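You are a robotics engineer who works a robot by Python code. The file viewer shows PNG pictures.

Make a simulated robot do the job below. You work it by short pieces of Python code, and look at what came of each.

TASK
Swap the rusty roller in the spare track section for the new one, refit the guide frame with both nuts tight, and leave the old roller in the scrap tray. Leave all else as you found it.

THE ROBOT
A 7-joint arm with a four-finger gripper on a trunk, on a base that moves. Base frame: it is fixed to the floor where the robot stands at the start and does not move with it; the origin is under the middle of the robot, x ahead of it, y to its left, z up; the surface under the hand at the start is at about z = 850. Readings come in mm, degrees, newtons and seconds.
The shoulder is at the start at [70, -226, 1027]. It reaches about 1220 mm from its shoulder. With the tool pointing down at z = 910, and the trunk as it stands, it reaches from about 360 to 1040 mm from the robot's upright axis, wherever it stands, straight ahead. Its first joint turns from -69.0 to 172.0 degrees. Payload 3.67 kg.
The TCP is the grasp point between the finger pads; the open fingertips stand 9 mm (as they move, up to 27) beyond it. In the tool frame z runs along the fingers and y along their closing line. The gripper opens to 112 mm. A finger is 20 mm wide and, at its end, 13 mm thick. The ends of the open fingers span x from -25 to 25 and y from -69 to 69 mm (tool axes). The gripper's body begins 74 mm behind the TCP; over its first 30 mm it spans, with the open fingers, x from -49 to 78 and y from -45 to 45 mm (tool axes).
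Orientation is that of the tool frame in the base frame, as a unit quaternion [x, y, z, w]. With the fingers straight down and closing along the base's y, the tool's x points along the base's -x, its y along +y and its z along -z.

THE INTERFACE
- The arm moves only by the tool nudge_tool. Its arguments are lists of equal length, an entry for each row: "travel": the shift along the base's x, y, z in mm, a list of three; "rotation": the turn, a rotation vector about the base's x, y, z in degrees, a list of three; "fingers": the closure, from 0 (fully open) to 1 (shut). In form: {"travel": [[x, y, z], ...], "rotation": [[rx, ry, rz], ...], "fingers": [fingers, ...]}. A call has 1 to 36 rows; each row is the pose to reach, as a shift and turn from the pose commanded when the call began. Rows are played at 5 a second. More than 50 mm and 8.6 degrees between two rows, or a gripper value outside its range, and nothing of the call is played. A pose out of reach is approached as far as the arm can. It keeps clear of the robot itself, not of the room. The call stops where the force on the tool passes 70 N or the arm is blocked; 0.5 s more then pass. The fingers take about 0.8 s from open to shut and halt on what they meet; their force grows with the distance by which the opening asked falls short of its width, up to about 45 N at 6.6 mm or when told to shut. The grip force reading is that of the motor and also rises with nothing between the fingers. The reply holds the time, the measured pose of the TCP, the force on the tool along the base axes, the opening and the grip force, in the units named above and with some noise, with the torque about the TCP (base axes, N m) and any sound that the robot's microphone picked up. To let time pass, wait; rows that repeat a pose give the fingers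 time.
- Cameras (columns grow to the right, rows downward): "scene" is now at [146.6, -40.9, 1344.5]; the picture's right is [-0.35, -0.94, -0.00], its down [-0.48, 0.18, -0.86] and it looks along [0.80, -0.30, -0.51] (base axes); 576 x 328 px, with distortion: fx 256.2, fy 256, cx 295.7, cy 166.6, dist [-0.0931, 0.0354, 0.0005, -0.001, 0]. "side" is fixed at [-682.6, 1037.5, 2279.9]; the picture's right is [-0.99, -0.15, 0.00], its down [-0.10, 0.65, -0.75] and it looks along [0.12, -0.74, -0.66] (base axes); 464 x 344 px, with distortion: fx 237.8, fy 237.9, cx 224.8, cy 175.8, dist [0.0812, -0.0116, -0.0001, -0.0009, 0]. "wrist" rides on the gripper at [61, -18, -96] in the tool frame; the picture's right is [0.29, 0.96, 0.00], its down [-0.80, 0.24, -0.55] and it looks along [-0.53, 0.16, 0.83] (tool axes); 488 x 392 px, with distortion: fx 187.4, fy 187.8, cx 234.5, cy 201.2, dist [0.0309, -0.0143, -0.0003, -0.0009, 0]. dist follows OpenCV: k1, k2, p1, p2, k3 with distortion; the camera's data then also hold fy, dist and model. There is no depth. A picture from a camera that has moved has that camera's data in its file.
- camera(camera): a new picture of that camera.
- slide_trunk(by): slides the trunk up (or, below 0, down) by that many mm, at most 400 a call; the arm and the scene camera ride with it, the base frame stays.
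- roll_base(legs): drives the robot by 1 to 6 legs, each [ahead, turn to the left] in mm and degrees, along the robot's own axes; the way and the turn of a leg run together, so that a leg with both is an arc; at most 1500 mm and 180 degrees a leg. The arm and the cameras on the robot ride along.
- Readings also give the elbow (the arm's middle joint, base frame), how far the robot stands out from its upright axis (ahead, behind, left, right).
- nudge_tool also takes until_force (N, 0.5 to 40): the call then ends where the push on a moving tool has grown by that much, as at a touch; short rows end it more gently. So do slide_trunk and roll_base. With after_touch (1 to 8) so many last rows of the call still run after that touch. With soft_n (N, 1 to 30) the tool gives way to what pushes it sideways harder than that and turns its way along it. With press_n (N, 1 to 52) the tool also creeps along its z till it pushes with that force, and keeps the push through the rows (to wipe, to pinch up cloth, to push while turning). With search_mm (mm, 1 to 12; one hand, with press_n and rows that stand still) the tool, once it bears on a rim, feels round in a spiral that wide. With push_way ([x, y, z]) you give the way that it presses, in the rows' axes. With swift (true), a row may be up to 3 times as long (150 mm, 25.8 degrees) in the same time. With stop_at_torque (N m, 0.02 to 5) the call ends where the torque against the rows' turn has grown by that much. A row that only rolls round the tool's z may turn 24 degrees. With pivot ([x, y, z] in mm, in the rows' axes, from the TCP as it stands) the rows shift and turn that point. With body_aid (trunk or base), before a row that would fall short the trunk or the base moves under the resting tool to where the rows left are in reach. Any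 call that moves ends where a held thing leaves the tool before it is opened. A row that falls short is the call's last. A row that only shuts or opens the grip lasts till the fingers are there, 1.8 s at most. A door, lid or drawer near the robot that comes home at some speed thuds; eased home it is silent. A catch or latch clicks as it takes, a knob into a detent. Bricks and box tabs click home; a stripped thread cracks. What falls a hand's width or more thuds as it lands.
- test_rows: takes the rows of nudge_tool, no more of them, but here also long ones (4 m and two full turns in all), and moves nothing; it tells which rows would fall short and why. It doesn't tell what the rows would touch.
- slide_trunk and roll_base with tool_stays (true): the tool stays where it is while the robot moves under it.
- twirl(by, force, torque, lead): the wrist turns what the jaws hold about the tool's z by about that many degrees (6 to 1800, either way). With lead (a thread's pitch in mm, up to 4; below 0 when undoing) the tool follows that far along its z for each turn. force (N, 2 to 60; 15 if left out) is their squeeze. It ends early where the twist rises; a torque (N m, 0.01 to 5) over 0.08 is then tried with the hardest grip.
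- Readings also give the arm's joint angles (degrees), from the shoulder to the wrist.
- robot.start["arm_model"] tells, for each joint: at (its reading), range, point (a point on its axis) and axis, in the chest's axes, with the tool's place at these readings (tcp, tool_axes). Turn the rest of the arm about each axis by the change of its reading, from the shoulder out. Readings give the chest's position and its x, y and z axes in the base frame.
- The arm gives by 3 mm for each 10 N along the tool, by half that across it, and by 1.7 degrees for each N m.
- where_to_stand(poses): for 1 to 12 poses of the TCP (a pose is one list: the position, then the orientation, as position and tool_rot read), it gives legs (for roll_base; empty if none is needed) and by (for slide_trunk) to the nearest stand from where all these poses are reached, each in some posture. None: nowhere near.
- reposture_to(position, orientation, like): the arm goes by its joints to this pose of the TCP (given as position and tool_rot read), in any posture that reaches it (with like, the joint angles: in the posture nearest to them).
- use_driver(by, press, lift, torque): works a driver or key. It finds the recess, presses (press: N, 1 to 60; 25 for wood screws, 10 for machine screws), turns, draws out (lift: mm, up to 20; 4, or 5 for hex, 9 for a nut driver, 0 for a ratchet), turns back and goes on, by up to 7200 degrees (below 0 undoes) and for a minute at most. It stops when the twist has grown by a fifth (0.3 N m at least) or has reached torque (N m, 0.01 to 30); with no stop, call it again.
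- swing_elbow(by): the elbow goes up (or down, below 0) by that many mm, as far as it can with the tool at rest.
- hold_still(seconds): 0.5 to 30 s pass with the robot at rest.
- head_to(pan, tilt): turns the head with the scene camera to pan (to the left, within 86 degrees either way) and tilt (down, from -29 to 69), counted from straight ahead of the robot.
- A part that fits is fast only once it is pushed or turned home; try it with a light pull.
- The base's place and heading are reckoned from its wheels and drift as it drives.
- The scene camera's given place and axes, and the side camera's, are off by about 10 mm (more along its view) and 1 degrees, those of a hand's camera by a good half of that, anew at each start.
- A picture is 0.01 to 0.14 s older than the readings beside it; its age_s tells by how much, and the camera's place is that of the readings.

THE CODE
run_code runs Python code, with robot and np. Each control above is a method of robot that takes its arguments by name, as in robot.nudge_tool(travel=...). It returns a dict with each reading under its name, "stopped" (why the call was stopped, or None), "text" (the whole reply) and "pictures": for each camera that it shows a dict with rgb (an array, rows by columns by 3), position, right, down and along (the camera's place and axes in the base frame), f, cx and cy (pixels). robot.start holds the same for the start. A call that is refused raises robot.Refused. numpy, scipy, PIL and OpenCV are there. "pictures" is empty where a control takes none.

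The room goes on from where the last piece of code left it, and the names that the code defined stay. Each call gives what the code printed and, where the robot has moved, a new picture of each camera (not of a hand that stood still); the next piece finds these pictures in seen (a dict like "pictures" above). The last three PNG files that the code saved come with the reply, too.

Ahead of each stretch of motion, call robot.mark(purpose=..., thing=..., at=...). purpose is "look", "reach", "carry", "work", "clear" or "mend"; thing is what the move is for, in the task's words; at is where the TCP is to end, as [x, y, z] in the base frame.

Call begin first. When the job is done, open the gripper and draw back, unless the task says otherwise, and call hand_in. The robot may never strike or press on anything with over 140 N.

Request:
begin()

```text
The code runs in /workdir/runs/start0.
t: 0.0
position: [706.3, -76.9, 1129.3]
tool_rot: [-0.001, 1.0, 0.0, 0.0]
force: [-0.7, 0.2, -0.4]
wrist_torque: [-0.01, -0.01, -0.01]
finger_gap: 111.7
grasp_force: 0.0
joint angles: [162.2, -5.0, 11.6, 95.1, 1.3, -66.5, 12.1]
elbow: [261.4, -174.0, 1508.9]
trunk travel left (down, up): [-475.0, 365.0]
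robot x, y, heading: [-1.7, -5.1, -0.1]
stands out: [763.0, 280.0, 300.0, 300.0]
chest position: [-0.1, -4.8, 1026.7]
chest axes: [[1.0, 0.0, -0.0002], [0.0, 1.0, 0.0002], [0.0002, -0.0002, 1.0]]
head pan, tilt: [-20.5, 30.8]
at 0 s; pictures: scene, wrist, side
```

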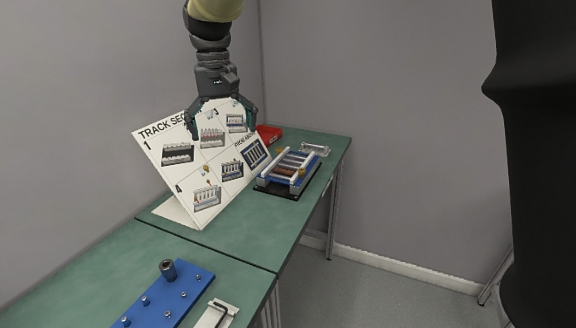

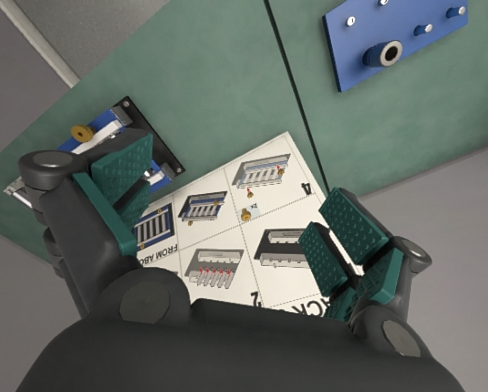

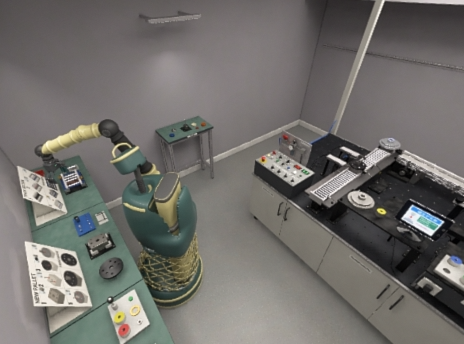

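```python
import cv2, numpy as np
from PIL import Image
s=robot.start
print({k:(v if k!='pictures' else None) for k,v in s.items()})
P=s['pictures']
for k,v in P.items():
    print(k,{a:b for a,b in v.items() if a!='rgb'})
def up(p,box,sc,name):
    rgb=p['rgb'] if isinstance(p,dict) else p
    x0,y0,x1,y1=box
    im=cv2.resize(np.ascontiguousarray(rgb[y0:y1,x0:x1]),None,fx=sc,fy=sc,interpolation=cv2.INTER_CUBIC)
    Image.fromarray(im).save(name)
up(P['scene'],(120,90,350,240),5,'a.png')
up(P['wrist'],(0,80,350,330),3.5,'b.png')
up(P['side'],(0,110,160,344),4,'c.png')
```

```text
{'stopped': None, 'text': 't: 0.0\nposition: [706.3, -76.9, 1129.3]\ntool_rot: [-0.001, 1.0, 0.0, 0.0]\nforce: [-0.7, 0.2, -0.4]\nwrist_torque: [-0.01, -0.01, -0.01]\nfinger_gap: 111.7\ngrasp_force: 0.0\njoint angles: [162.2, -5.0, 11.6, 95.1, 1.3, -66.5, 12.1]\nelbow: [261.4, -174.0, 1508.9]\ntrunk travel left (down, up): [-475.0, 365.0]\nrobot x, y, heading: [-1.7, -5.1, -0.1]\nstands out: [763.0, 280.0, 300.0, 300.0]\nchest position: [-0.1, -4.8, 1026.7]\nchest axes: [[1.0, 0.0, -0.0002], [0.0, 1.0, 0.0002], [0.0002, -0.0002, 1.0]]\nhead pan, tilt: [-20.5, 30.8]', 't': 0.0, 'position': [706.3, -76.9, 1129.3], 'tool_rot': [-0.001, 1.0, 0.0, 0.0], 'force': [-0.7, 0.2, -0.4], 'wrist_torque': [-0.01, -0.01, -0.01], 'finger_gap': 111.7, 'grasp_force': 0.0, 'joint angles': [162.2, -5.0, 11.6, 95.1, 1.3, -66.5, 12.1], 'elbow': [261.4, -174.0, 1508.9], 'trunk travel left (down, up)': [-475.0, 365.0], 'robot x, y, heading': [-1.7, -5.1, -0.1], 'stands out': [763.0, 280.0, 300.0, 300.0], 'chest position': [-0.1, -4.8, 1026.7], 'chest axes': [[1.0, 0.0, -0.0002], [0.0, 1.0, 0.0002], [0.0002, -0.0002, 1.0]], 'head pan, tilt': [-20.5, 30.8], 'pictures': None, 'arm_model': {'at': [162.24, -5.04, 11.64, 95.07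, 1.25, -66.53, 12.11], 'range': [[-66.0, 170.0], [-23.0, 147.0], [-147.0, 147.0], [2.0, 144.0], [-164.0, 164.0], [-115.0, 115.0], [-172.0, 172.0]], 'point': [[69.8, -136.0, 0.1], [69.8, -221.3, 0.1], [117.2, -207.6, 148.1], [261.7, -168.2, 481.9], [413.5, -134.8, 454.3], [706.2, -72.0, 324.3], [706.3, -72.1, 269.3]], 'axis': [[0.0, -1.0, 0.0002], [0.9524, -0.0001, -0.3049], [0.3037, 0.088, 0.9487], [-0.2183, 0.9757, -0.0206], [0.8969, 0.1923, -0.3982], [0.2098, -0.9777, 0.0005], [0.0003, -0.0005, -1.0]], 'slides': [False, False, False, False, False, False, False], 'tcp': [706.3, -72.2, 102.8], 'tool_axes': [[-1.0, -0.0001, -0.0003], [-0.0001, 1.0, -0.0005], [0.0003, -0.0005, -1.0]]}}
scene {'position': array([ 146.6,  -40.9, 1344.5]), 'right': array([-3.503e-01, -9.366e-01, -1.000e-04]), 'down': array([-0.4803,  0.1798, -0.8585]), 'along': array([ 0.8041, -0.3007, -0.5128]), 'f': 256.2, 'cx': 295.7, 'cy': 166.6, 'fy': 256.0, 'dist': array([-0.0931,  0.0354,  0.0005, -0.001 ,  0.    ]), 'model': 'radial', 'age_s': 0.049}
wrist {'position': array([ 645.4,  -96.1, 1226.2]), 'right': array([-2.885e-01,  9.575e-01, -9.000e-04]), 'down': array([0.7973, 0.2407, 0.5535]), 'along': array([ 0.5302,  0.159 , -0.8328]), 'f': 187.4, 'cx': 234.5, 'cy': 201.2, 'fy': 187.8, 'dist': array([ 0.0309, -0.0143, -0.0003, -0.0009,  0.    ]), 'model': 'radial', 'age_s': 0.027}
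side {'position': array([-682.6, 1037.5, 2279.9]), 'right': array([-0.9881, -0.1535,  0.    ]), 'down': array([-0.1009,  0.6496, -0.7535]), 'along': array([ 0.1157, -0.7446, -0.6574]), 'f': 237.8, 'cx': 224.8, 'cy': 175.8, 'fy': 237.9, 'dist': array([ 0.0812, -0.0116, -0.0001, -0.0009,  0.    ]), 'model': 'radial', 'age_s': 0.04}
at 0 s; pictures: a.png, b.png, c.png
```

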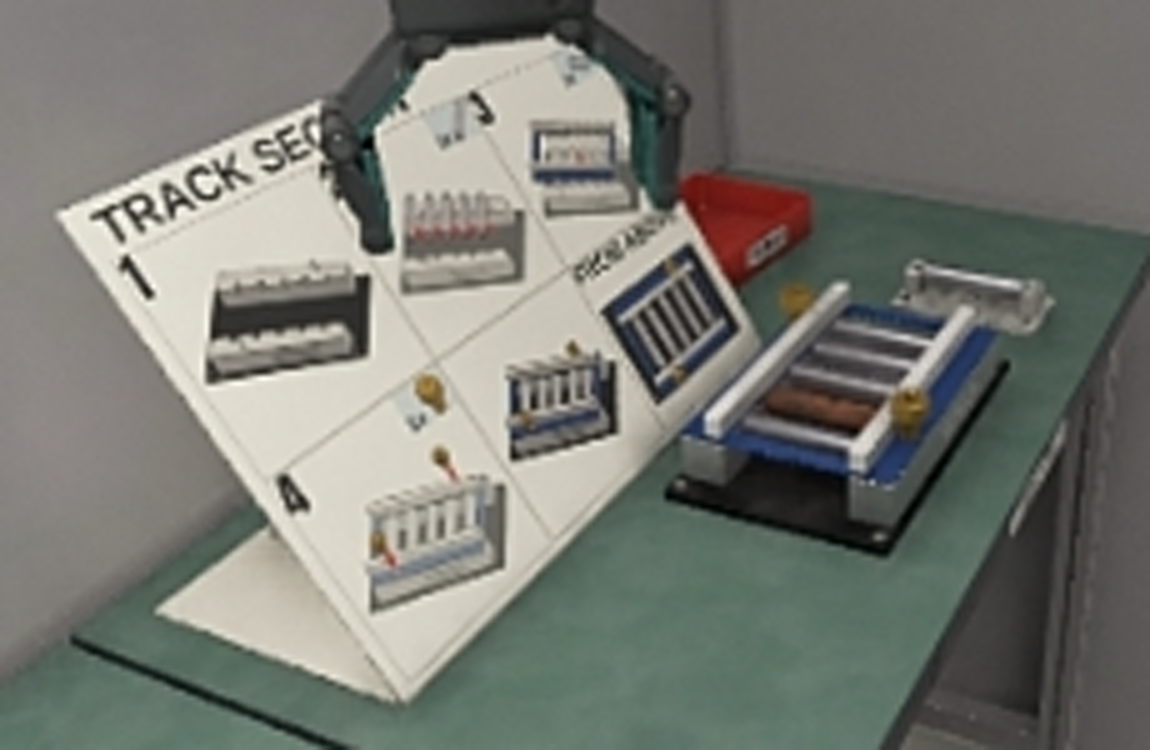

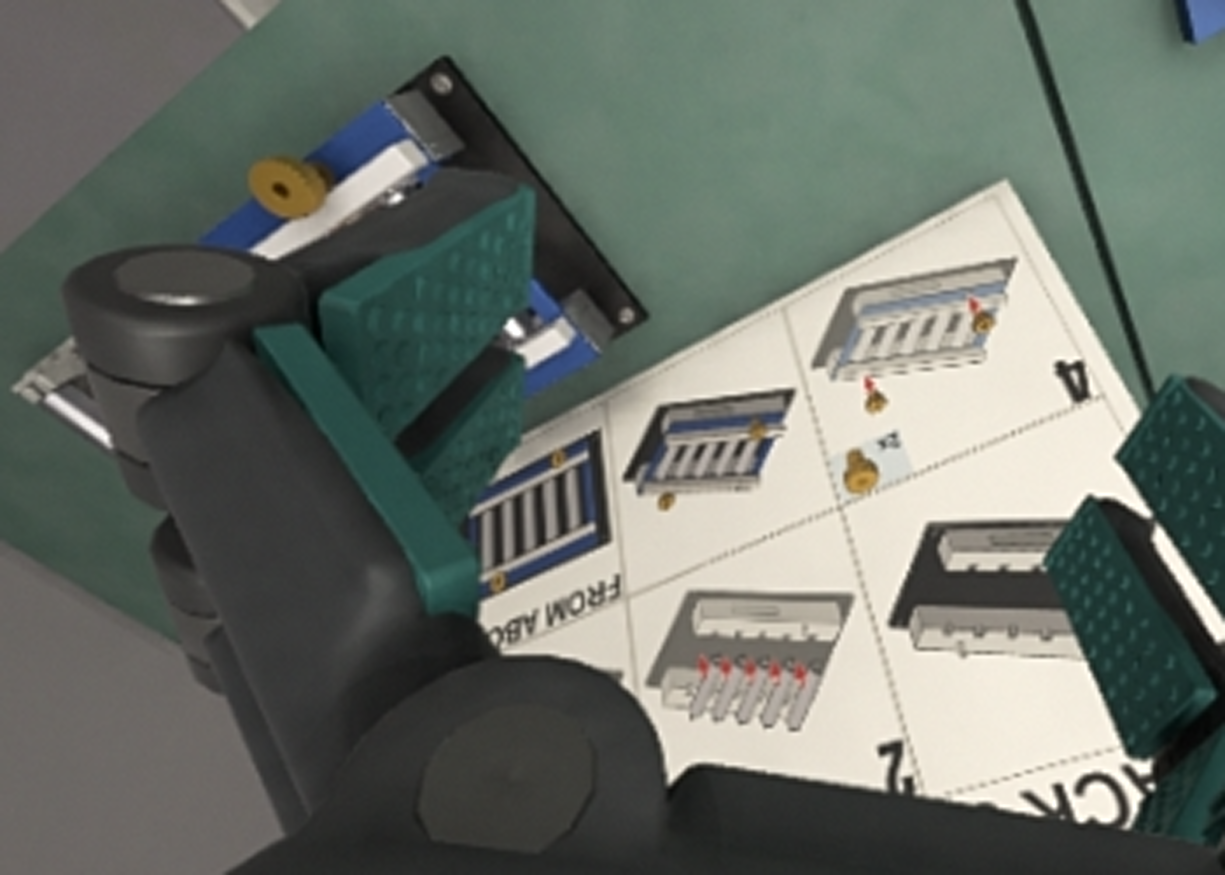

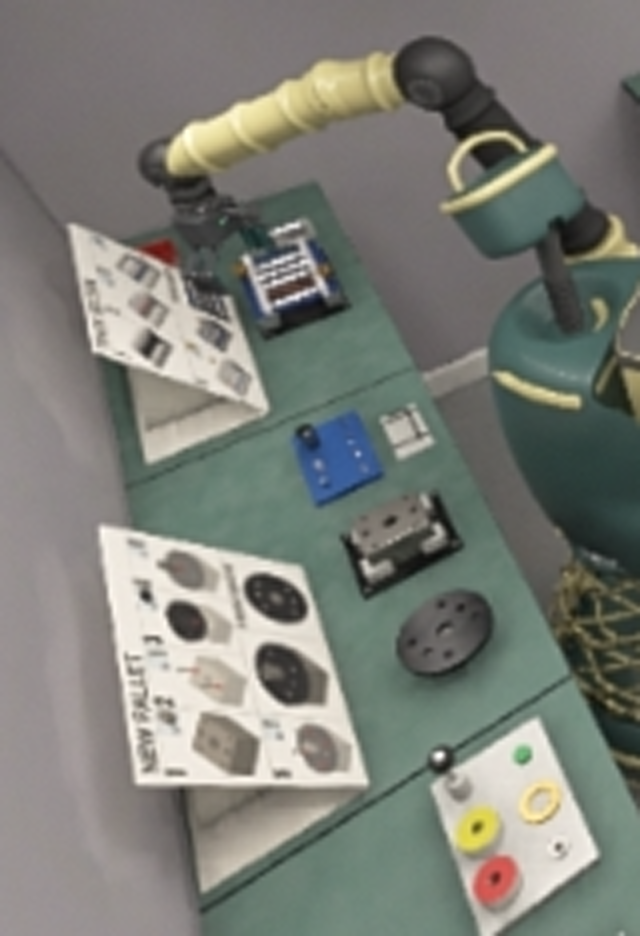

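```python
from scipy.spatial.transform import Rotation as R
def Kof(p): return np.array([[p['f'],0,p['cx']],[0,p.get('fy',p['f']),p['cy']],[0,0,1.]])
def Rof(p):
    M=np.array([p['right'],p['down'],p['along']],float)
    U,S,Vt=np.linalg.svd(M); return U@Vt
def ray(p,u,v):
    x=cv2.undistortPointsIter(np.array([[[u,v]]],float),Kof(p),np.array(p['dist'],float),None,None,(3,100,1e-9))[0,0]
    d=Rof(p).T@np.array([x[0],x[1],1.]); return d/np.linalg.norm(d)
def onz(p,u,v,z):
    d=ray(p,u,v); o=np.array(p['position'],float); return o+d*(z-o[2])/d[2]
def proj(p,X):
    X=np.atleast_2d(np.array(X,float)); Xc=(X-np.array(p['position']))@Rof(p).T
    return cv2.projectPoints(Xc,np.zeros(3),np.zeros(3),Kof(p),np.array(p['dist'],float))[0][:,0]
def tri(obs):
    A=np.zeros((3,3));b=np.zeros(3)
    for p,u,v in obs:
        d=ray(p,u,v);M=np.eye(3)-np.outer(d,d);A+=M;b+=M@np.array(p['position'])
    X=np.linalg.solve(A,b)
    return X,[np.round(proj(p,X)[0]-[u,v],1) for p,u,v in obs]
np.set_printoptions(precision=1,suppress=True,linewidth=160)
S0,W0,D0=P['scene'],P['wrist'],P['side']
def a2(u,v): return (120+(u+.5)/5-.5,90+(v+.5)/5-.5)
def b2(u,v): return (0+(u+.5)/3.5-.5,80+(v+.5)/3.5-.5)
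for n,a,b in [('plate near right',(888,550),(447,57)),('plate near left',(667,492),(650,318)),('nut near',(911,400),(282,189)),('card corner',(405,703),(1005,180))]:
    print(n,tri([(S0,*a2(*a)),(W0,*b2(*b))]))
for n,a in [('plate nr',(888,553)),('plate nl',(667,497)),('plate fr',(1008,368)),('cradle',(1035,335)),('cradle2',(893,305)),('tray',(810,240)),('tray',(730,290)),('bench corner',(1150,235)),('edge',(890,750)),('cardfoot',(405,705)),('cardfoot2',(765,350)),('far',(725,170))]:
    print(n,onz(S0,*a2(*a),850))
print('bench edge',onz(S0,278,272,850),onz(S0,135,217,850),onz(S0,352,137,850))
```

```text
plate near right (array([ 727.8, -263.3,  854.8]), [array([ 0., -0.]), array([0.1, 0. ])])
plate near left (array([ 837.7, -149.1,  853.1]), [array([-0.1,  0. ]), array([-0.1, -0. ])])
nut near (array([ 788.1, -302.5,  920.9]), [array([ 0.3, -0.3]), array([1.2, 0. ])])
card corner (array([701.5,  26. , 847.8]), [array([-0., -0.]), array([-0.1, -0. ])])
plate nr [ 730.6 -264.2  850. ]
plate nl [ 836.5 -148.9  850. ]
plate fr [ 911.5 -431.9  850. ]
cradle [ 952.  -475.2  850. ]
cradle2 [1041.3 -386.7  850. ]
tray [1191.6 -361.7  850. ]
tray [1117.  -265.4  850. ]
bench corner [1091.5 -665.8  850. ]
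edge [ 578.7 -207.7  850. ]
cardfoot [697.4  25.7 850. ]
cardfoot2 [1004.4 -264.4  850. ]
far [1393.2 -332.4  850. ]
bench edge [ 502.8 -131.7  850. ] [818.1 206.2 850. ] [1083.7 -674.1  850. ]
at 0 s; pictures: none, as the robot has not moved
```

```python
for n,a in [('wallfloor',(330,258)),('wallfloor',(480,302)),('leg',(329,259)),('leg2',(481,305))]:
    print(n,onz(S0,*a,0))
print('bench2 edge',onz(S0,278,276,850),onz(S0,250,326,850))
def c2(u,v): return (0+(u+.5)/4-.5,110+(v+.5)/4-.5)
for a in [(318,182),(418,372),(570,680),(640,830)]:
    print('side edge',onz(D0,*c2(*a),850))
print('card top left',tri([(S0,*a2(57,213)),(D0,*c2(92,355))]))
print('card top right', onz(D0,*c2(70,225),1100))
print('robot base',onz(D0,180,305,0),onz(D0,203,275,0))
for a in [(258,235),(330,280),(400,340),(250,170),(213,178),(172,172)]: print(a,onz(D0,*a,0))
up(D0,(0,100,260,344),4,'a.png')
up(S0,(0,0,576,328),2.2,'b.png')
```

```text
wallfloor [1098.4 -633.5   -0. ]
wallfloor [  509.3 -1278.7     0. ]
leg [1093.5 -623.8    0. ]
leg2 [  494.9 -1268.      0. ]
bench2 edge [ 492.8 -128.6  850. ] [406.1 -46.7 850. ]
side edge [1032.5 -667.7  850. ]
side edge [ 466.9 -114.3  850. ]
side edge [-86.5 430.4 850. ]
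side edge [-263.6  605.8  850. ]
card top left (array([ 777.8,  131.4, 1115.5]), [array([-0.5,  1.9]), array([-0.4, -0.6])])
card top right [1083.6 -171.4 1100. ]
robot base [-157.1  234.8    0. ] [-297.5  -55.3    0. ]
(258, 235) [-808.1 -597.9    0. ]
(330, 280) [-1505.3  -206.      0. ]
(400, 340) [-1946.4   184.5     0. ]
(250, 170) [ -634.4 -1733.4     0. ]
(213, 178) [ -120.6 -1471.      0. ]
(172, 172) [  503.2 -1509.4     0. ]
at 0 s; pictures: a.png, b.png
```

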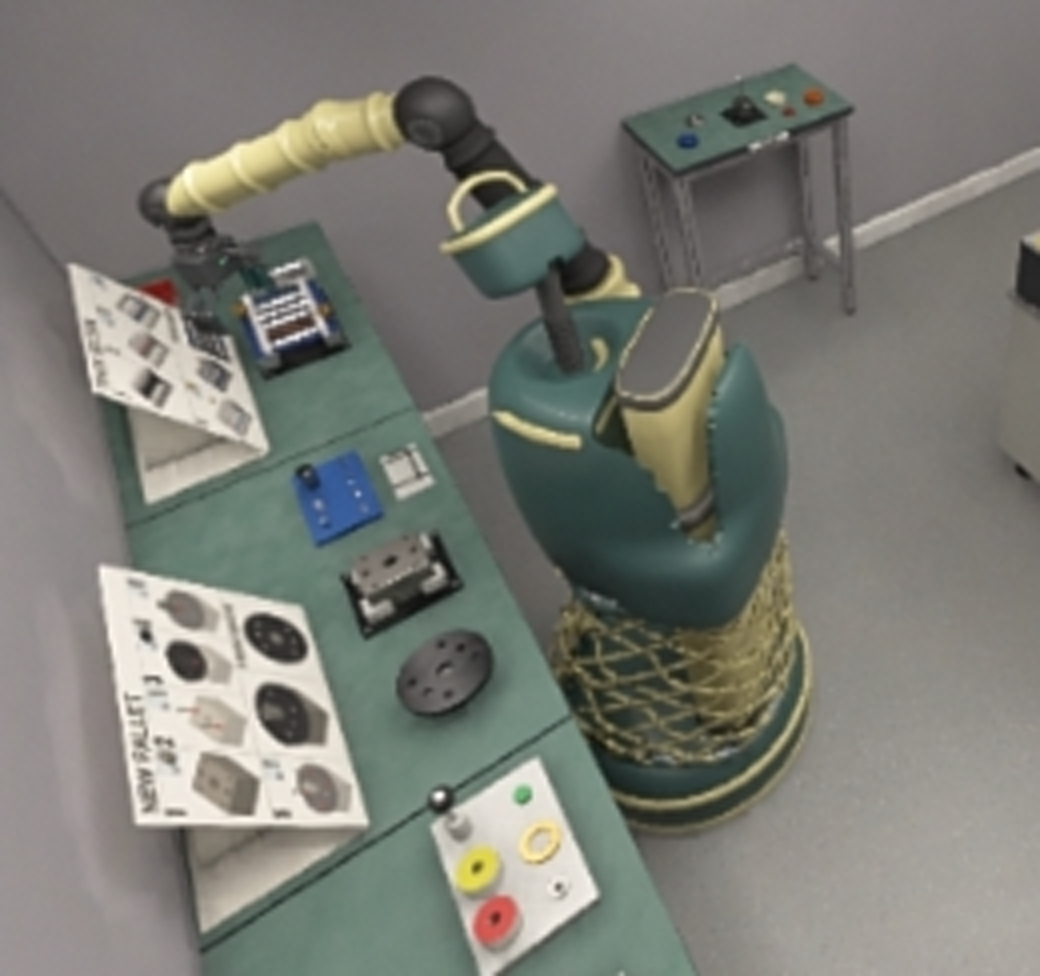

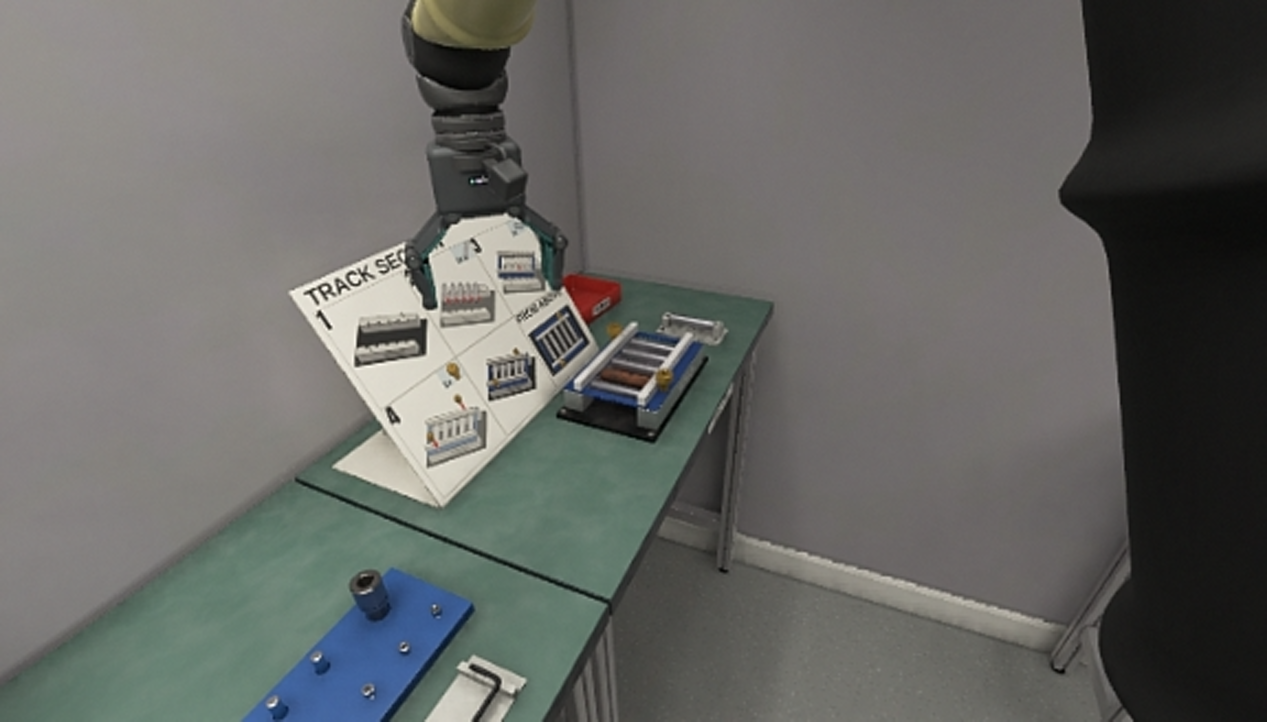

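```python
r=robot.test_rows(travel=[[-206,-123,0]],rotation=[[0,0,0]],fingers=[0]);print(r['text'])
q=list((R.from_euler('z',47,degrees=True)*R.from_quat([0,1,0,0])).as_quat())
r=robot.where_to_stand(poses=[[788,-302,920]+q,[1000,-430,870]+q,[1160,-300,900]+q,[950,-270,920]+q,[650,-130,880]+q]);print(r['text'])
# the same targets as they would lie from the planned stand
def rel(X,b=(275,-585),h=47):
    d=np.array(X[:2])-b; c,s_=np.cos(np.radians(h)),np.sin(np.radians(h)); return np.array([c*d[0]+s_*d[1],-s_*d[0]+c*d[1],X[2]])
for X in [[788,-302,920],[1000,-430,870],[1160,-300,900],[950,-270,920],[650,-130,880]]:
    t=rel(X)-np.array(s['position'])
    for yaw in (0,90,-90):
        r=robot.test_rows(travel=[list(t)],rotation=[[0,0,yaw]],fingers=[0]);print(rel(X),yaw,r['text'][:200])
```

```text
every row is in reach
legs: [[0.0, -45.0], [318.2, 0.0], [0.0, 60.0]]
by: 0.0
[ 556.8 -182.2  920. ] 0 every row is in reach
[ 556.8 -182.2  920. ] 90 every row is in reach
[ 556.8 -182.2  920. ] -90 every row is in reach
[ 607.8 -424.5  870. ] 0 every row is in reach
[ 607.8 -424.5  870. ] 90 every row is in reach
[ 607.8 -424.5  870. ] -90 every row is in reach
[ 812.  -452.9  900. ] 0 every row is in reach
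[ 812.  -452.9  900. ] 90 every row is in reach
[ 812.  -452.9  900. ] -90 every row is in reach
[ 690.7 -278.8  920. ] 0 every row is in reach
[ 690.7 -278.8  920. ] 90 every row is in reach
[ 690.7 -278.8  920. ] -90 every row is in reach
[588.5  36.1 880. ] 0 every row is in reach
[588.5  36.1 880. ] 90 every row is in reach
[588.5  36.1 880. ] -90 every row is in reach
at 0 s; pictures: scene, wrist, side
```

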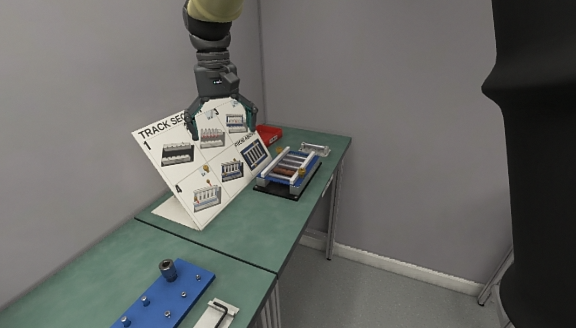

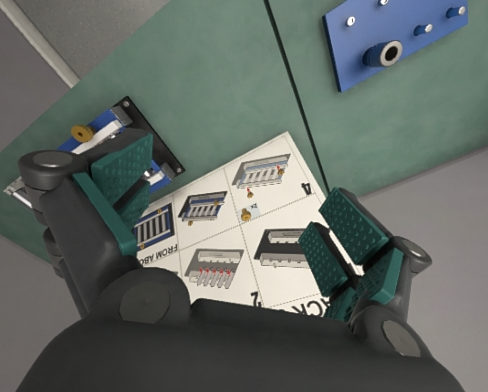

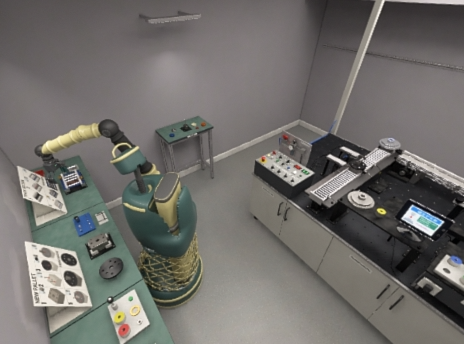

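```python
def snap(cam,n=4):
    L=[robot.camera(camera=cam)['pictures'][cam] for i in range(n)]
    p=dict(L[-1]); p['rgb']=np.mean([l['rgb'].astype(float) for l in L],0).round().astype(np.uint8)
    for k in ('position','right','down','along'): p[k]=np.mean([l[k] for l in L],0)
    return p
def smooth(n): 
    t=np.arange(1,n+1)/n; return t*t*(3-2*t)*0.6+t*0.4
def brief(r):
    print({k:r.get(k) for k in ('t','position','tool_rot','force','wrist_torque','finger_gap','grasp_force','joint angles','stopped')})
    ex=[l for l in r['text'].split('\n') if not any(l.startswith(k) for k in ('t:','position','tool_rot','force:','wrist_torque','finger_gap','grasp_force','joint angles','elbow','trunk travel','robot x','stands out','chest','head pan'))]
    if ex: print(ex)
robot.mark(purpose='reach',thing='spare track section',at=[760,-355,1129])
d=np.array([-206,-123,0.]);t=smooth(7)
r=robot.nudge_tool(travel=[list(d*k) for k in t],rotation=[[0,0,0]]*7,fingers=[0]*7);brief(r);print(r['elbow'],r['stands out'])
r=robot.roll_base(legs=[[0,-65],[640,0],[0,112]]);print(r['text'])
```

```text
{'t': 2.3, 'position': [499.6, -198.8, 1129.2], 'tool_rot': [0.0, 1.0, 0.0, 0.003], 'force': [0.4, -0.1, 0.8], 'wrist_torque': [-0.02, 0.04, -0.01], 'finger_gap': 111.7, 'grasp_force': 0.0, 'joint angles': [169.8, 40.2, 37.1, 123.6, -39.1, -77.4, 49.4], 'stopped': None}
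["joints allow a turn about the tool's z of: [120.0, -240.0]"]
[174.5, -545.4, 1427.2] [560.0, 280.0, 300.0, 635.0]
t: 13.4
position: [774.2, -344.7, 1129.7]
tool_rot: [-0.402, 0.916, -0.001, 0.0]
force: [-0.5, 0.6, -0.5]
wrist_torque: [-0.01, -0.01, -0.01]
finger_gap: 111.7
grasp_force: 0.1
joint angles: [169.5, 40.3, 37.4, 123.5, -39.1, -77.8, 49.5]
elbow: [807.7, -817.2, 1429.1]
trunk travel left (down, up): [-476.0, 364.0]
robot x, y, heading: [293.0, -582.2, 47.3]
stands out: [560.0, 280.0, 300.0, 637.0]
chest position: [291.4, -581.2, 1027.7]
chest axes: [[0.6758, 0.7371, 0.0004], [-0.7371, 0.6758, 0.0006], [0.0002, -0.0006, 1.0]]
head pan, tilt: [-20.5, 30.8]
at 13 s; pictures: scene, wrist, side
```

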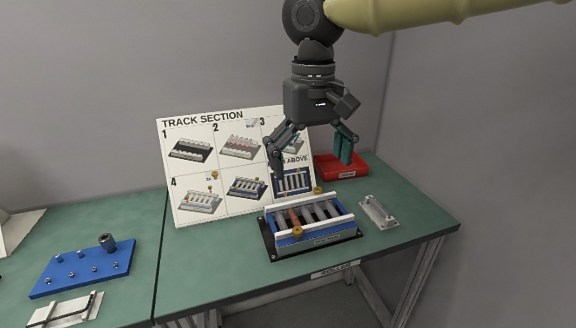

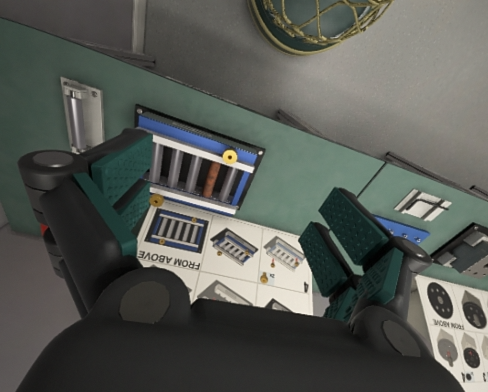

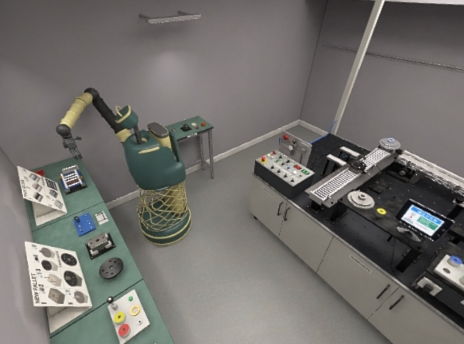

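```python
S1=snap('scene',6);W1=snap('wrist',6);D1=snap('side',4)
up(S1,(150,100,320,235),7,'a.png')
up(S1,(245,140,415,285),7,'b.png')
up(W1,(40,60,330,320),4,'c.png')
```

```text
at 13 s; pictures: a.png, b.png, c.png
```

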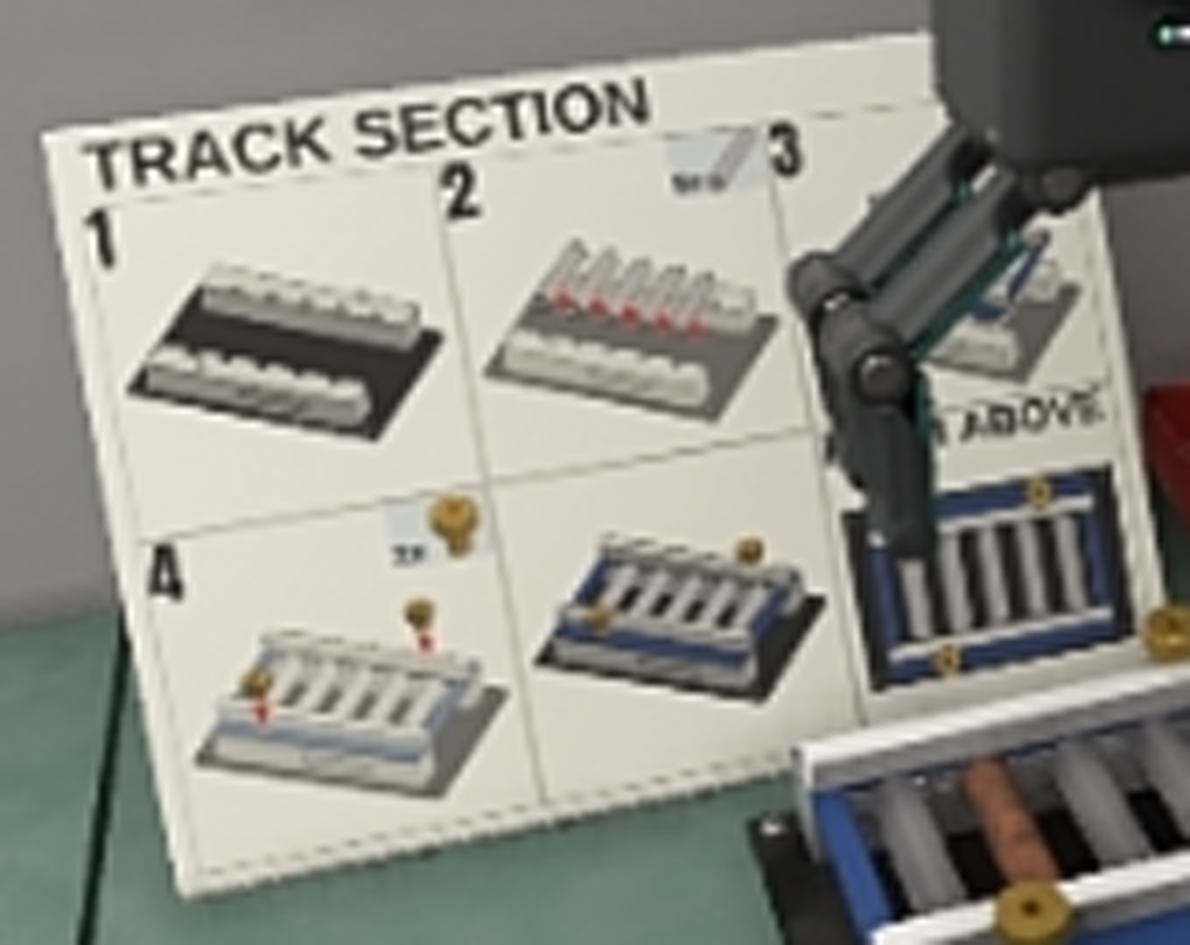

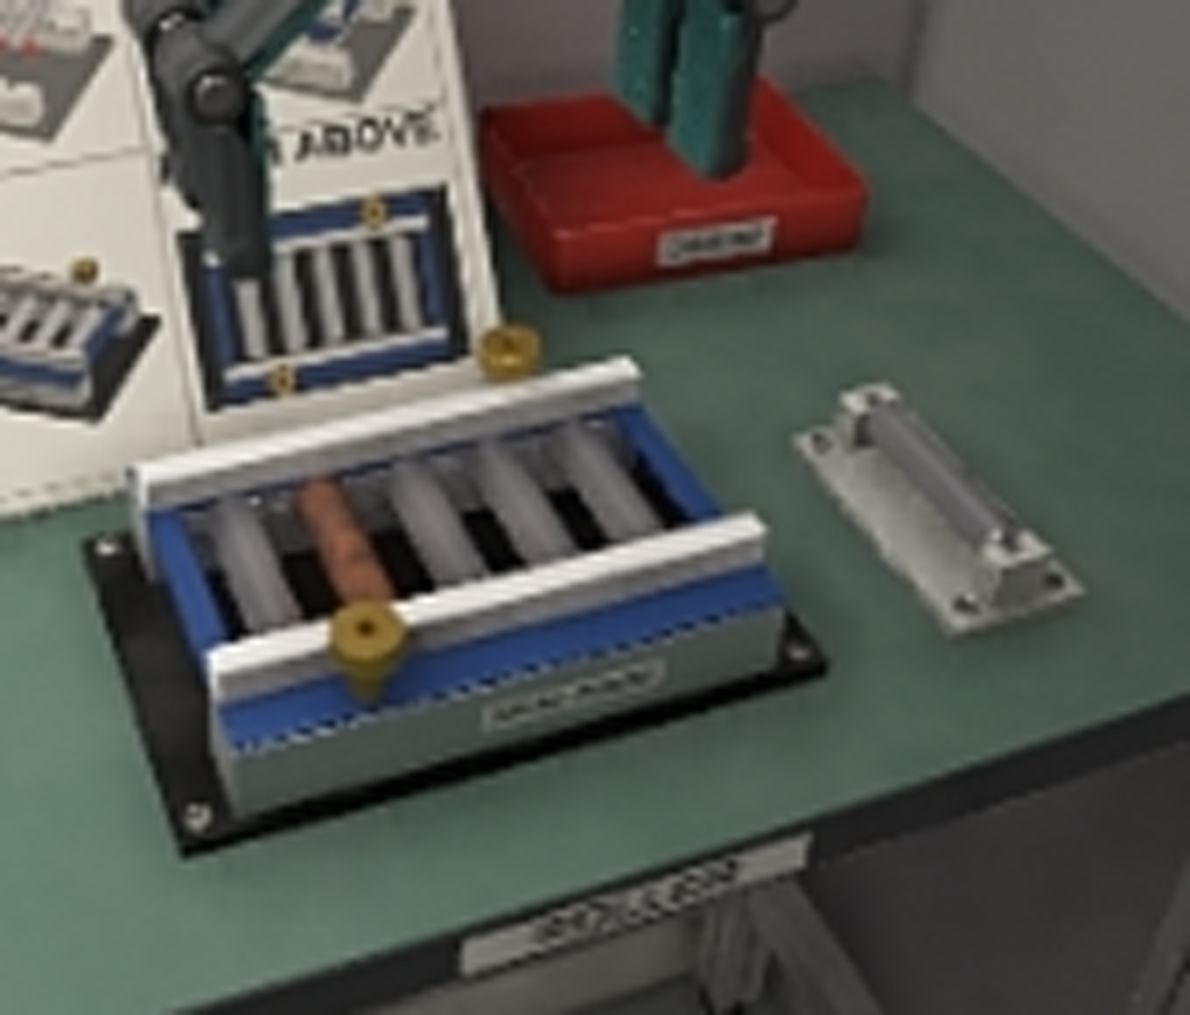

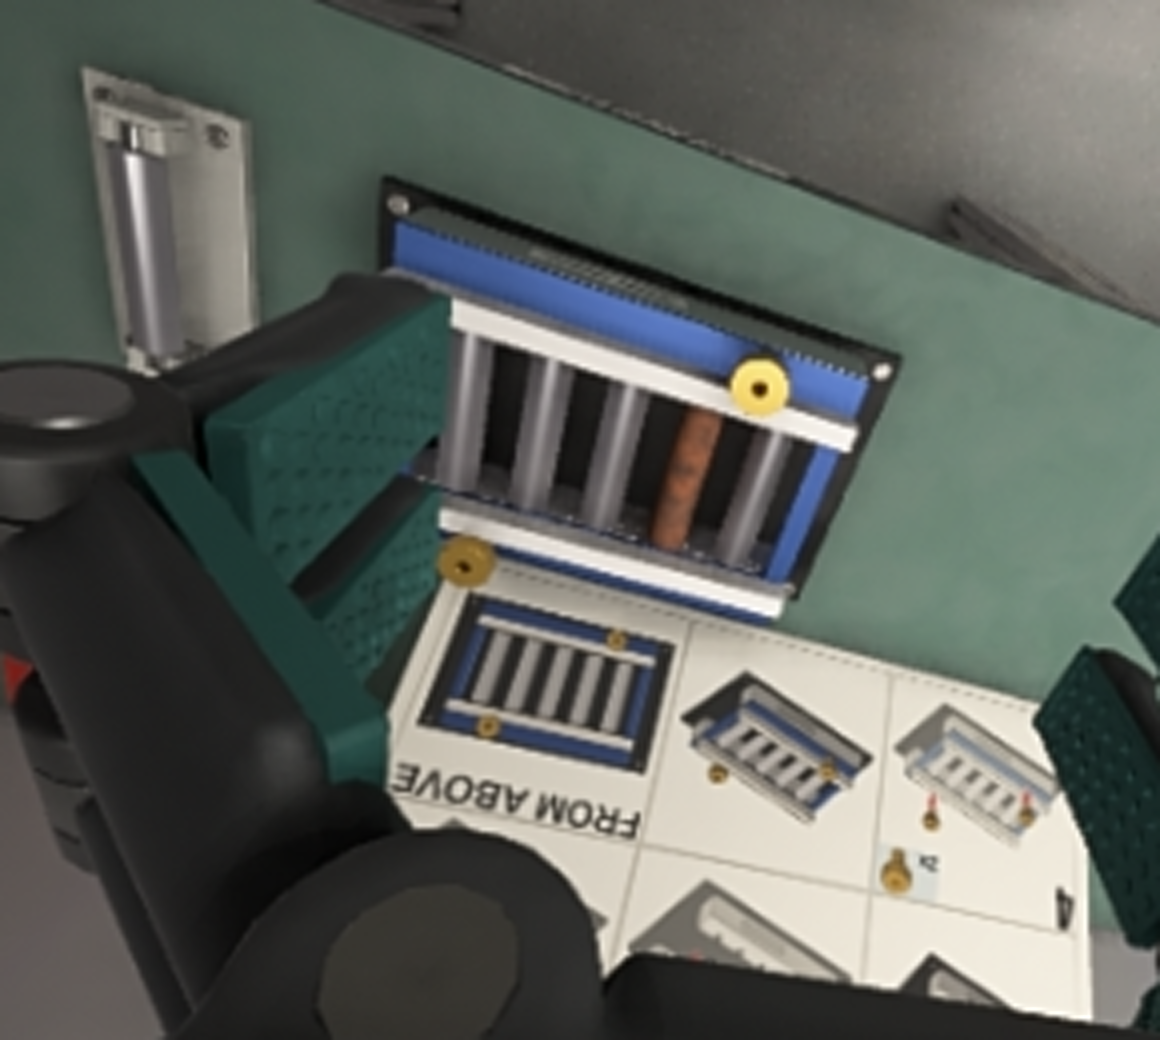

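```python
def Z(x0,y0,sc): return lambda u,v:(x0+(u+.5)/sc-.5,y0+(v+.5)/sc-.5)
sb=Z(245,140,7);wc=Z(40,60,4)
F={'screw FL':((197,816),(882,371)),'screw FR':((797,652),(399,204)),'plate FL':((183,852),(901,356)),'plate FR':((828,668),(385,178)),
'nut1':((366,628),(760,388)),'nut2':((511,346),(463,566)),
'rail front L fr':((215,662),(856,428)),'rail back L back':((131,468),(779,615)),
'blue FL':((229,752),(868,380)),'blue FR':((784,598),(396,222)),
'cradle FL':((953,632),(248,121)),'cradle FR':((1085,592),(84,68)),'cr screw':((965,604),(217,136)),'cr near axle':((1012,540),(130,133))}
for n,(a,b) in F.items():
    X,e=tri([(S1,*sb(*a)),(W1,*wc(*b))]);print(n,X,e)
print(S1['position'],W1['position'])
```

```text
screw FL [ 755.6 -264.5  855.5] [array([-0.1, -0.1]), array([-0.1, -0.1])]
screw FR [ 921.8 -427.1  856.3] [array([ 0.5, -0.1]), array([0.7, 0.5])]
plate FL [ 744.2 -265.5  850.1] [array([-0.1, -0.1]), array([-0.1, -0.1])]
plate FR [ 922.2 -438.7  852.7] [array([ 0.2, -0. ]), array([0.4, 0.3])]
nut1 [ 803.5 -304.   919.1] [array([-0.2, -0.1]), array([-0.1, -0.2])]
nut2 [ 980.8 -282.4  912.2] [array([0.2, 0.1]), array([0.2, 0.2])]
rail front L fr [ 774.2 -264.5  910.9] [array([0.3, 0.2]), array([0.2, 0.4])]
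rail back L back [ 855.  -177.8  901.1] [array([0.1, 0.1]), array([0.1, 0.2])]
blue FL [ 762.3 -274.5  885.6] [array([-0.1, -0. ]), array([-0.1, -0.1])]
blue FR [ 911.9 -420.4  889.4] [array([ 0.5, -0. ]), array([0.7, 0.5])]
cradle FL [ 955.2 -478.2  859.3] [array([ 0.5, -0.1]), array([0.9, 0.5])]
cradle FR [1000.7 -520.6  858.6] [array([ 0.4, -0.2]), array([0.9, 0.4])]
cr screw [ 969.8 -479.4  861.6] [array([ 0.4, -0.1]), array([0.8, 0.4])]
cr near axle [ 984.3 -489.6  886.6] [array([ 0.3, -0.1]), array([0.7, 0.3])]
[ 418.2 -497.8 1345.1] [ 746.3 -403.3 1227.5]
at 13 s; pictures: none, as the robot has not moved
```

```python
ang=np.radians(-44.4);EU=np.array([np.cos(ang),np.sin(ang),0]);EV=np.array([-np.sin(ang),np.cos(ang),0]);EZ=np.array([0,0,1.])
def uv(X): X=np.array(X,float);return np.array([X@EU,X@EV,X[2]])
def xy(u,v,z): return u*EU+v*EV+z*EZ
for a in [(737,560),(1050,648),(724,572)]: print('skirt',uv(onz(S0,a[0]/2.2,a[1]/2.2,0)))
print('bench corner old',uv(onz(S0,352,137,850)),'new',uv(onz(S1,460,224,850)),uv(onz(S1,*sb(880,75),850)))
print('corner wall',uv(tri([(S0,263,60),(S1,388,60)])[0]), uv(onz(S1,*sb(905,95),850)))
print('elbow',uv(r['elbow']),'robot',uv([293,-582,0]))
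for n,a in [('card foot L',(176,227)),('card foot R',(317.5,191))]: print(n,uv(onz(S1,*a,850)))
for n,a in [('tray FL',(560,292)),('tray FR',(862,250))]: print(n,uv(onz(S1,*sb(*a),850)))
for n,a in [('tray topFL',(550,240)),('tray topFR',(868,190)),('BR',(765,78)),('BL',(482,108))]: print(n,uv(onz(S1,*sb(*a),880)))
for n,(a,b) in F.items():
    X,e=tri([(S1,*sb(*a)),(W1,*wc(*b))]);print(n,uv(X))
AM=s['arm_model']
def fk(q):
    T=np.eye(4);pts=[]
    for i in range(7):
        a=np.array(AM['axis'][i]);a=a/np.linalg.norm(a);p=np.array(AM['point'][i])
        pts.append((T@np.r_[p,1])[:3])
        Rm=R.from_rotvec(a*np.radians(q[i]-AM['at'][i])).as_matrix();Ti=np.eye(4);Ti[:3,:3]=Rm;Ti[:3,3]=p-Rm@p;T=T@Ti
    return (T@np.r_[AM['tcp'],1])[:3],T[:3,:3]@np.array(AM['tool_axes']).T,pts
print(fk(r['joint angles'])[0],fk(r['joint angles'])[2][3])
up(D1,(0,60,240,260),5,'a.png')
up(W1,(280,170,440,330),6,'b.png')
up(W1,(10,110,180,290),6,'c.png')
```

```text
skirt [1267.8  294.3    0. ]
skirt [1303.9 -549.8    0. ]
skirt [1210.4  316.4    0. ]
bench corner old [1245.9  276.6  850. ] new [1250.1  275.4  850. ] [1256.3  750.   850. ]
corner wall [1272.6  751.5 1188.4] [1256.1  722.6  850. ]
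elbow [1148.8  -18.7 1429.1] robot [ 616.5 -210.8    0. ]
card foot L [496.8 521.4 850. ]
card foot R [929.4 553.4 850. ]
tray FL [974.4 597.6 850. ]
tray FR [1137.5  582.5  850. ]
tray topFL [968.4 600.3 880. ]
tray topFR [1141.8  591.5  880. ]
BR [1154.3  718.3  880. ]
BL [987.9 736.  880. ]
screw FL [724.9 339.7 855.5]
screw FR [957.5 339.8 856.3]
plate FL [717.5 331.  850.1]
plate FR [965.9 331.8 852.7]
nut1 [786.8 345.  919.1]
nut2 [898.3 484.5 912.2]
rail front L fr [738.2 352.7 910.9]
rail back L back [735.3 471.1 901.1]
blue FL [736.7 337.2 885.6]
blue FR [945.7 337.7 889.4]
cradle FL [1017.   326.7  859.3]
cradle FR [1079.3  328.2  858.6]
cr screw [1028.3  336.1  861.6]
cr near axle [1045.8  338.8  886.6]
[ 499.1 -194.6  103.2] [ 173.2 -540.6  399. ]
at 13 s; pictures: a.png, b.png, c.png
```

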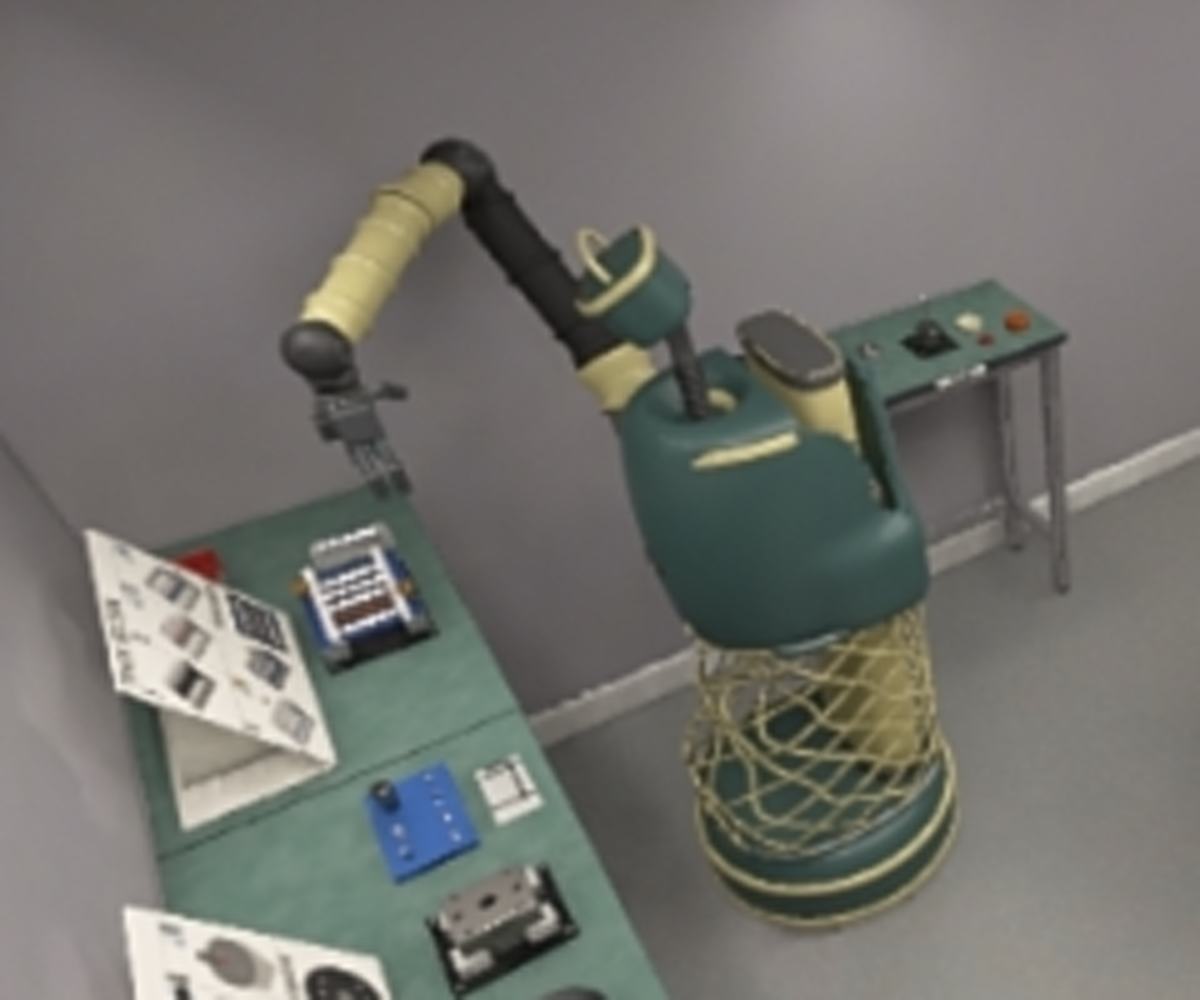

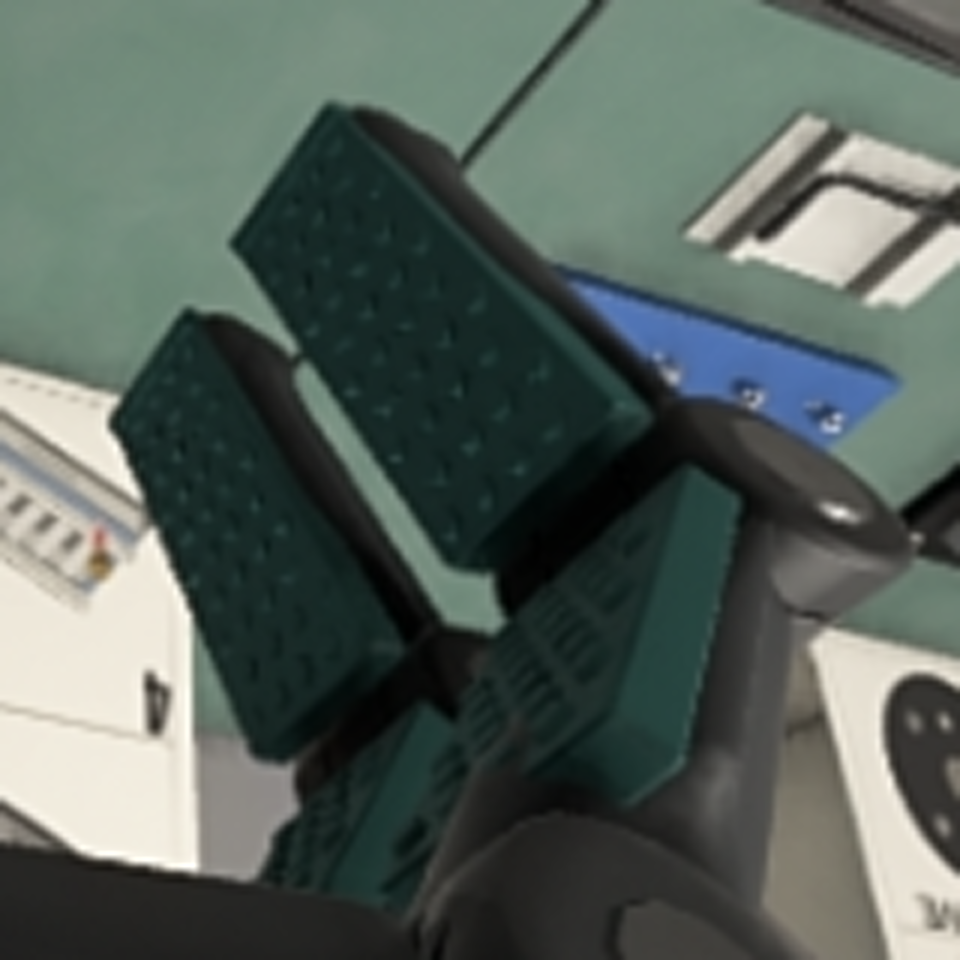

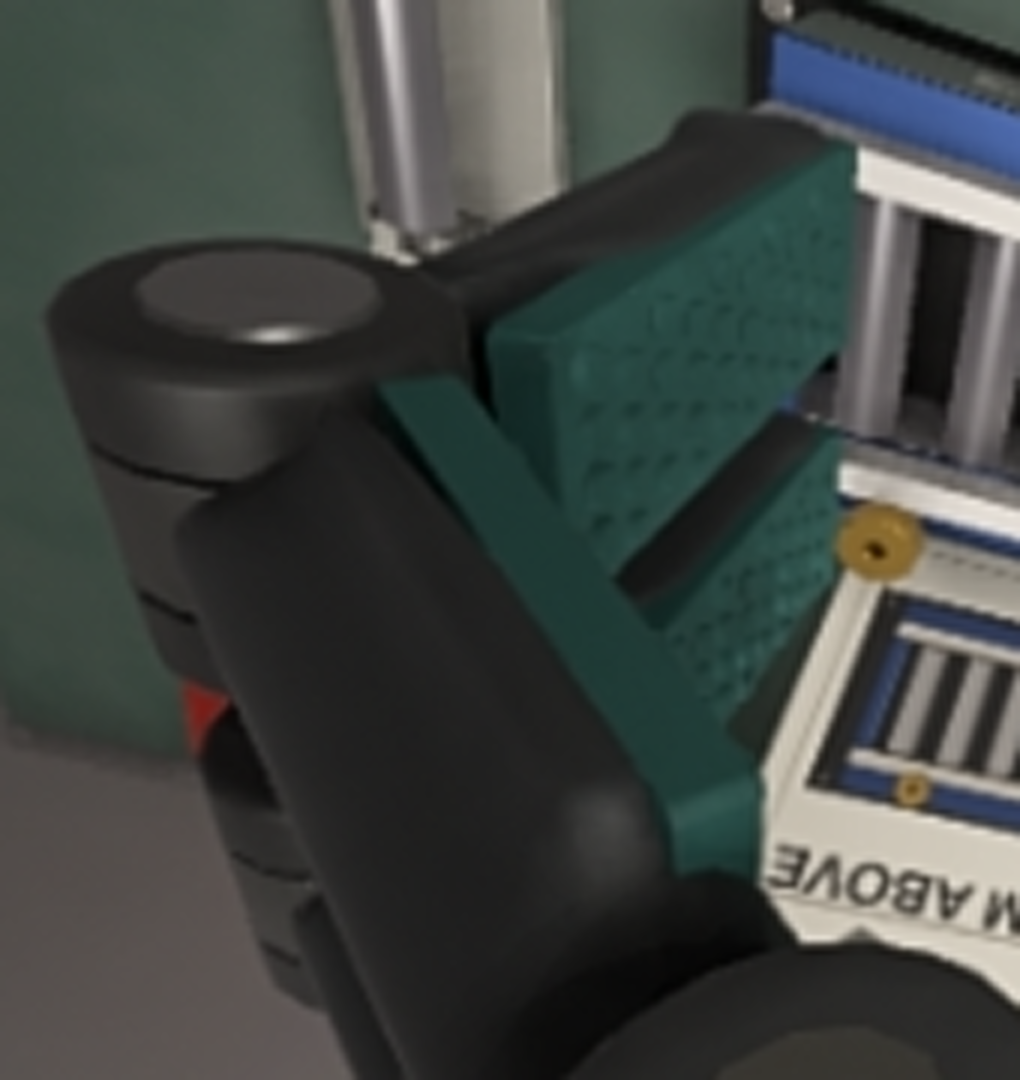

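```python
def state(n=1):
    return robot.hold_still(seconds=0.5)
c0=robot.camera(camera='wrist');print(c0['text']);print(c0.keys())
Rt=R.from_quat(r['tool_rot']).as_matrix();pt=np.array(r['position'])
Rc=Rof(W1)@Rt; tc=Rt.T@(W1['position']-pt);print(np.round(Rc,4).tolist(),tc)
zb=Z(280,170,6);zc=Z(10,110,6)
CT=dict(W1);CT['position']=tc;CT['right'],CT['down'],CT['along']=Rc
pts=[([25,55.85,9],zb(335,102)),([5,55.85,9],zb(232,243)),([-5,55.85,9],zb(190,310)),([-25,55.85,9],zb(110,422)),([25,-55.85,9],zc(855,147)),([5,-55.85,9],zc(848,345)),([-5,-55.85,9],zc(838,432)),([-25,-55.85,9],zc(835,570))]
for X,p in pts:
    d=ray(CT,*p);print(X,proj(CT,X),np.array(p),tc+d*(X[1]-tc[1])/d[1],tc+d*(9-tc[2])/d[2])
```

```text
taken
dict_keys(['stopped', 'text', 'taken', 'pictures'])
[[0.2906, 0.9568, -0.0016], [-0.7955, 0.2407, -0.5561], [-0.5317, 0.1629, 0.8311]] [ 62.1 -19.3 -97.7]
[25, 55.85, 9] [[329.8 182.8]] [335.4 186.6] [26.  55.8  2.3] [23.6 60.9  9. ]
[5, 55.85, 9] [[313.5 207.2]] [318.2 210.1] [ 7.  55.8  3. ] [ 3.7 60.3  9. ]
[-5, 55.85, 9] [[306.4 217.9]] [311.2 221.2] [-2.5 55.8  2.4] [-6.8 60.8  9. ]
[-25, 55.85, 9] [[293.8 237.1]] [297.9 239.9] [-21.8  55.8   2.9] [-26.9  60.4   9. ]
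[25, -55.85, 9] [[149.6 129.7]] [152.1 134.1] [ 21.5 -55.9  13.2] [ 23.  -54.5   9. ]
[5, -55.85, 9] [[148.1 163.2]] [150.9 167.1] [ -0.  -55.9  14.3] [  2.9 -54.1   9. ]
[-5, -55.85, 9] [[147.4 177.6]] [149.2 181.6] [-10.  -55.9  12.7] [ -7.5 -54.6   9. ]
[-25, -55.85, 9] [[146.1 202.9]] [148.8 204.6] [-30.5 -55.9  14.5] [-26.  -54.1   9. ]
at 13 s; pictures: none, as the robot has not moved
```

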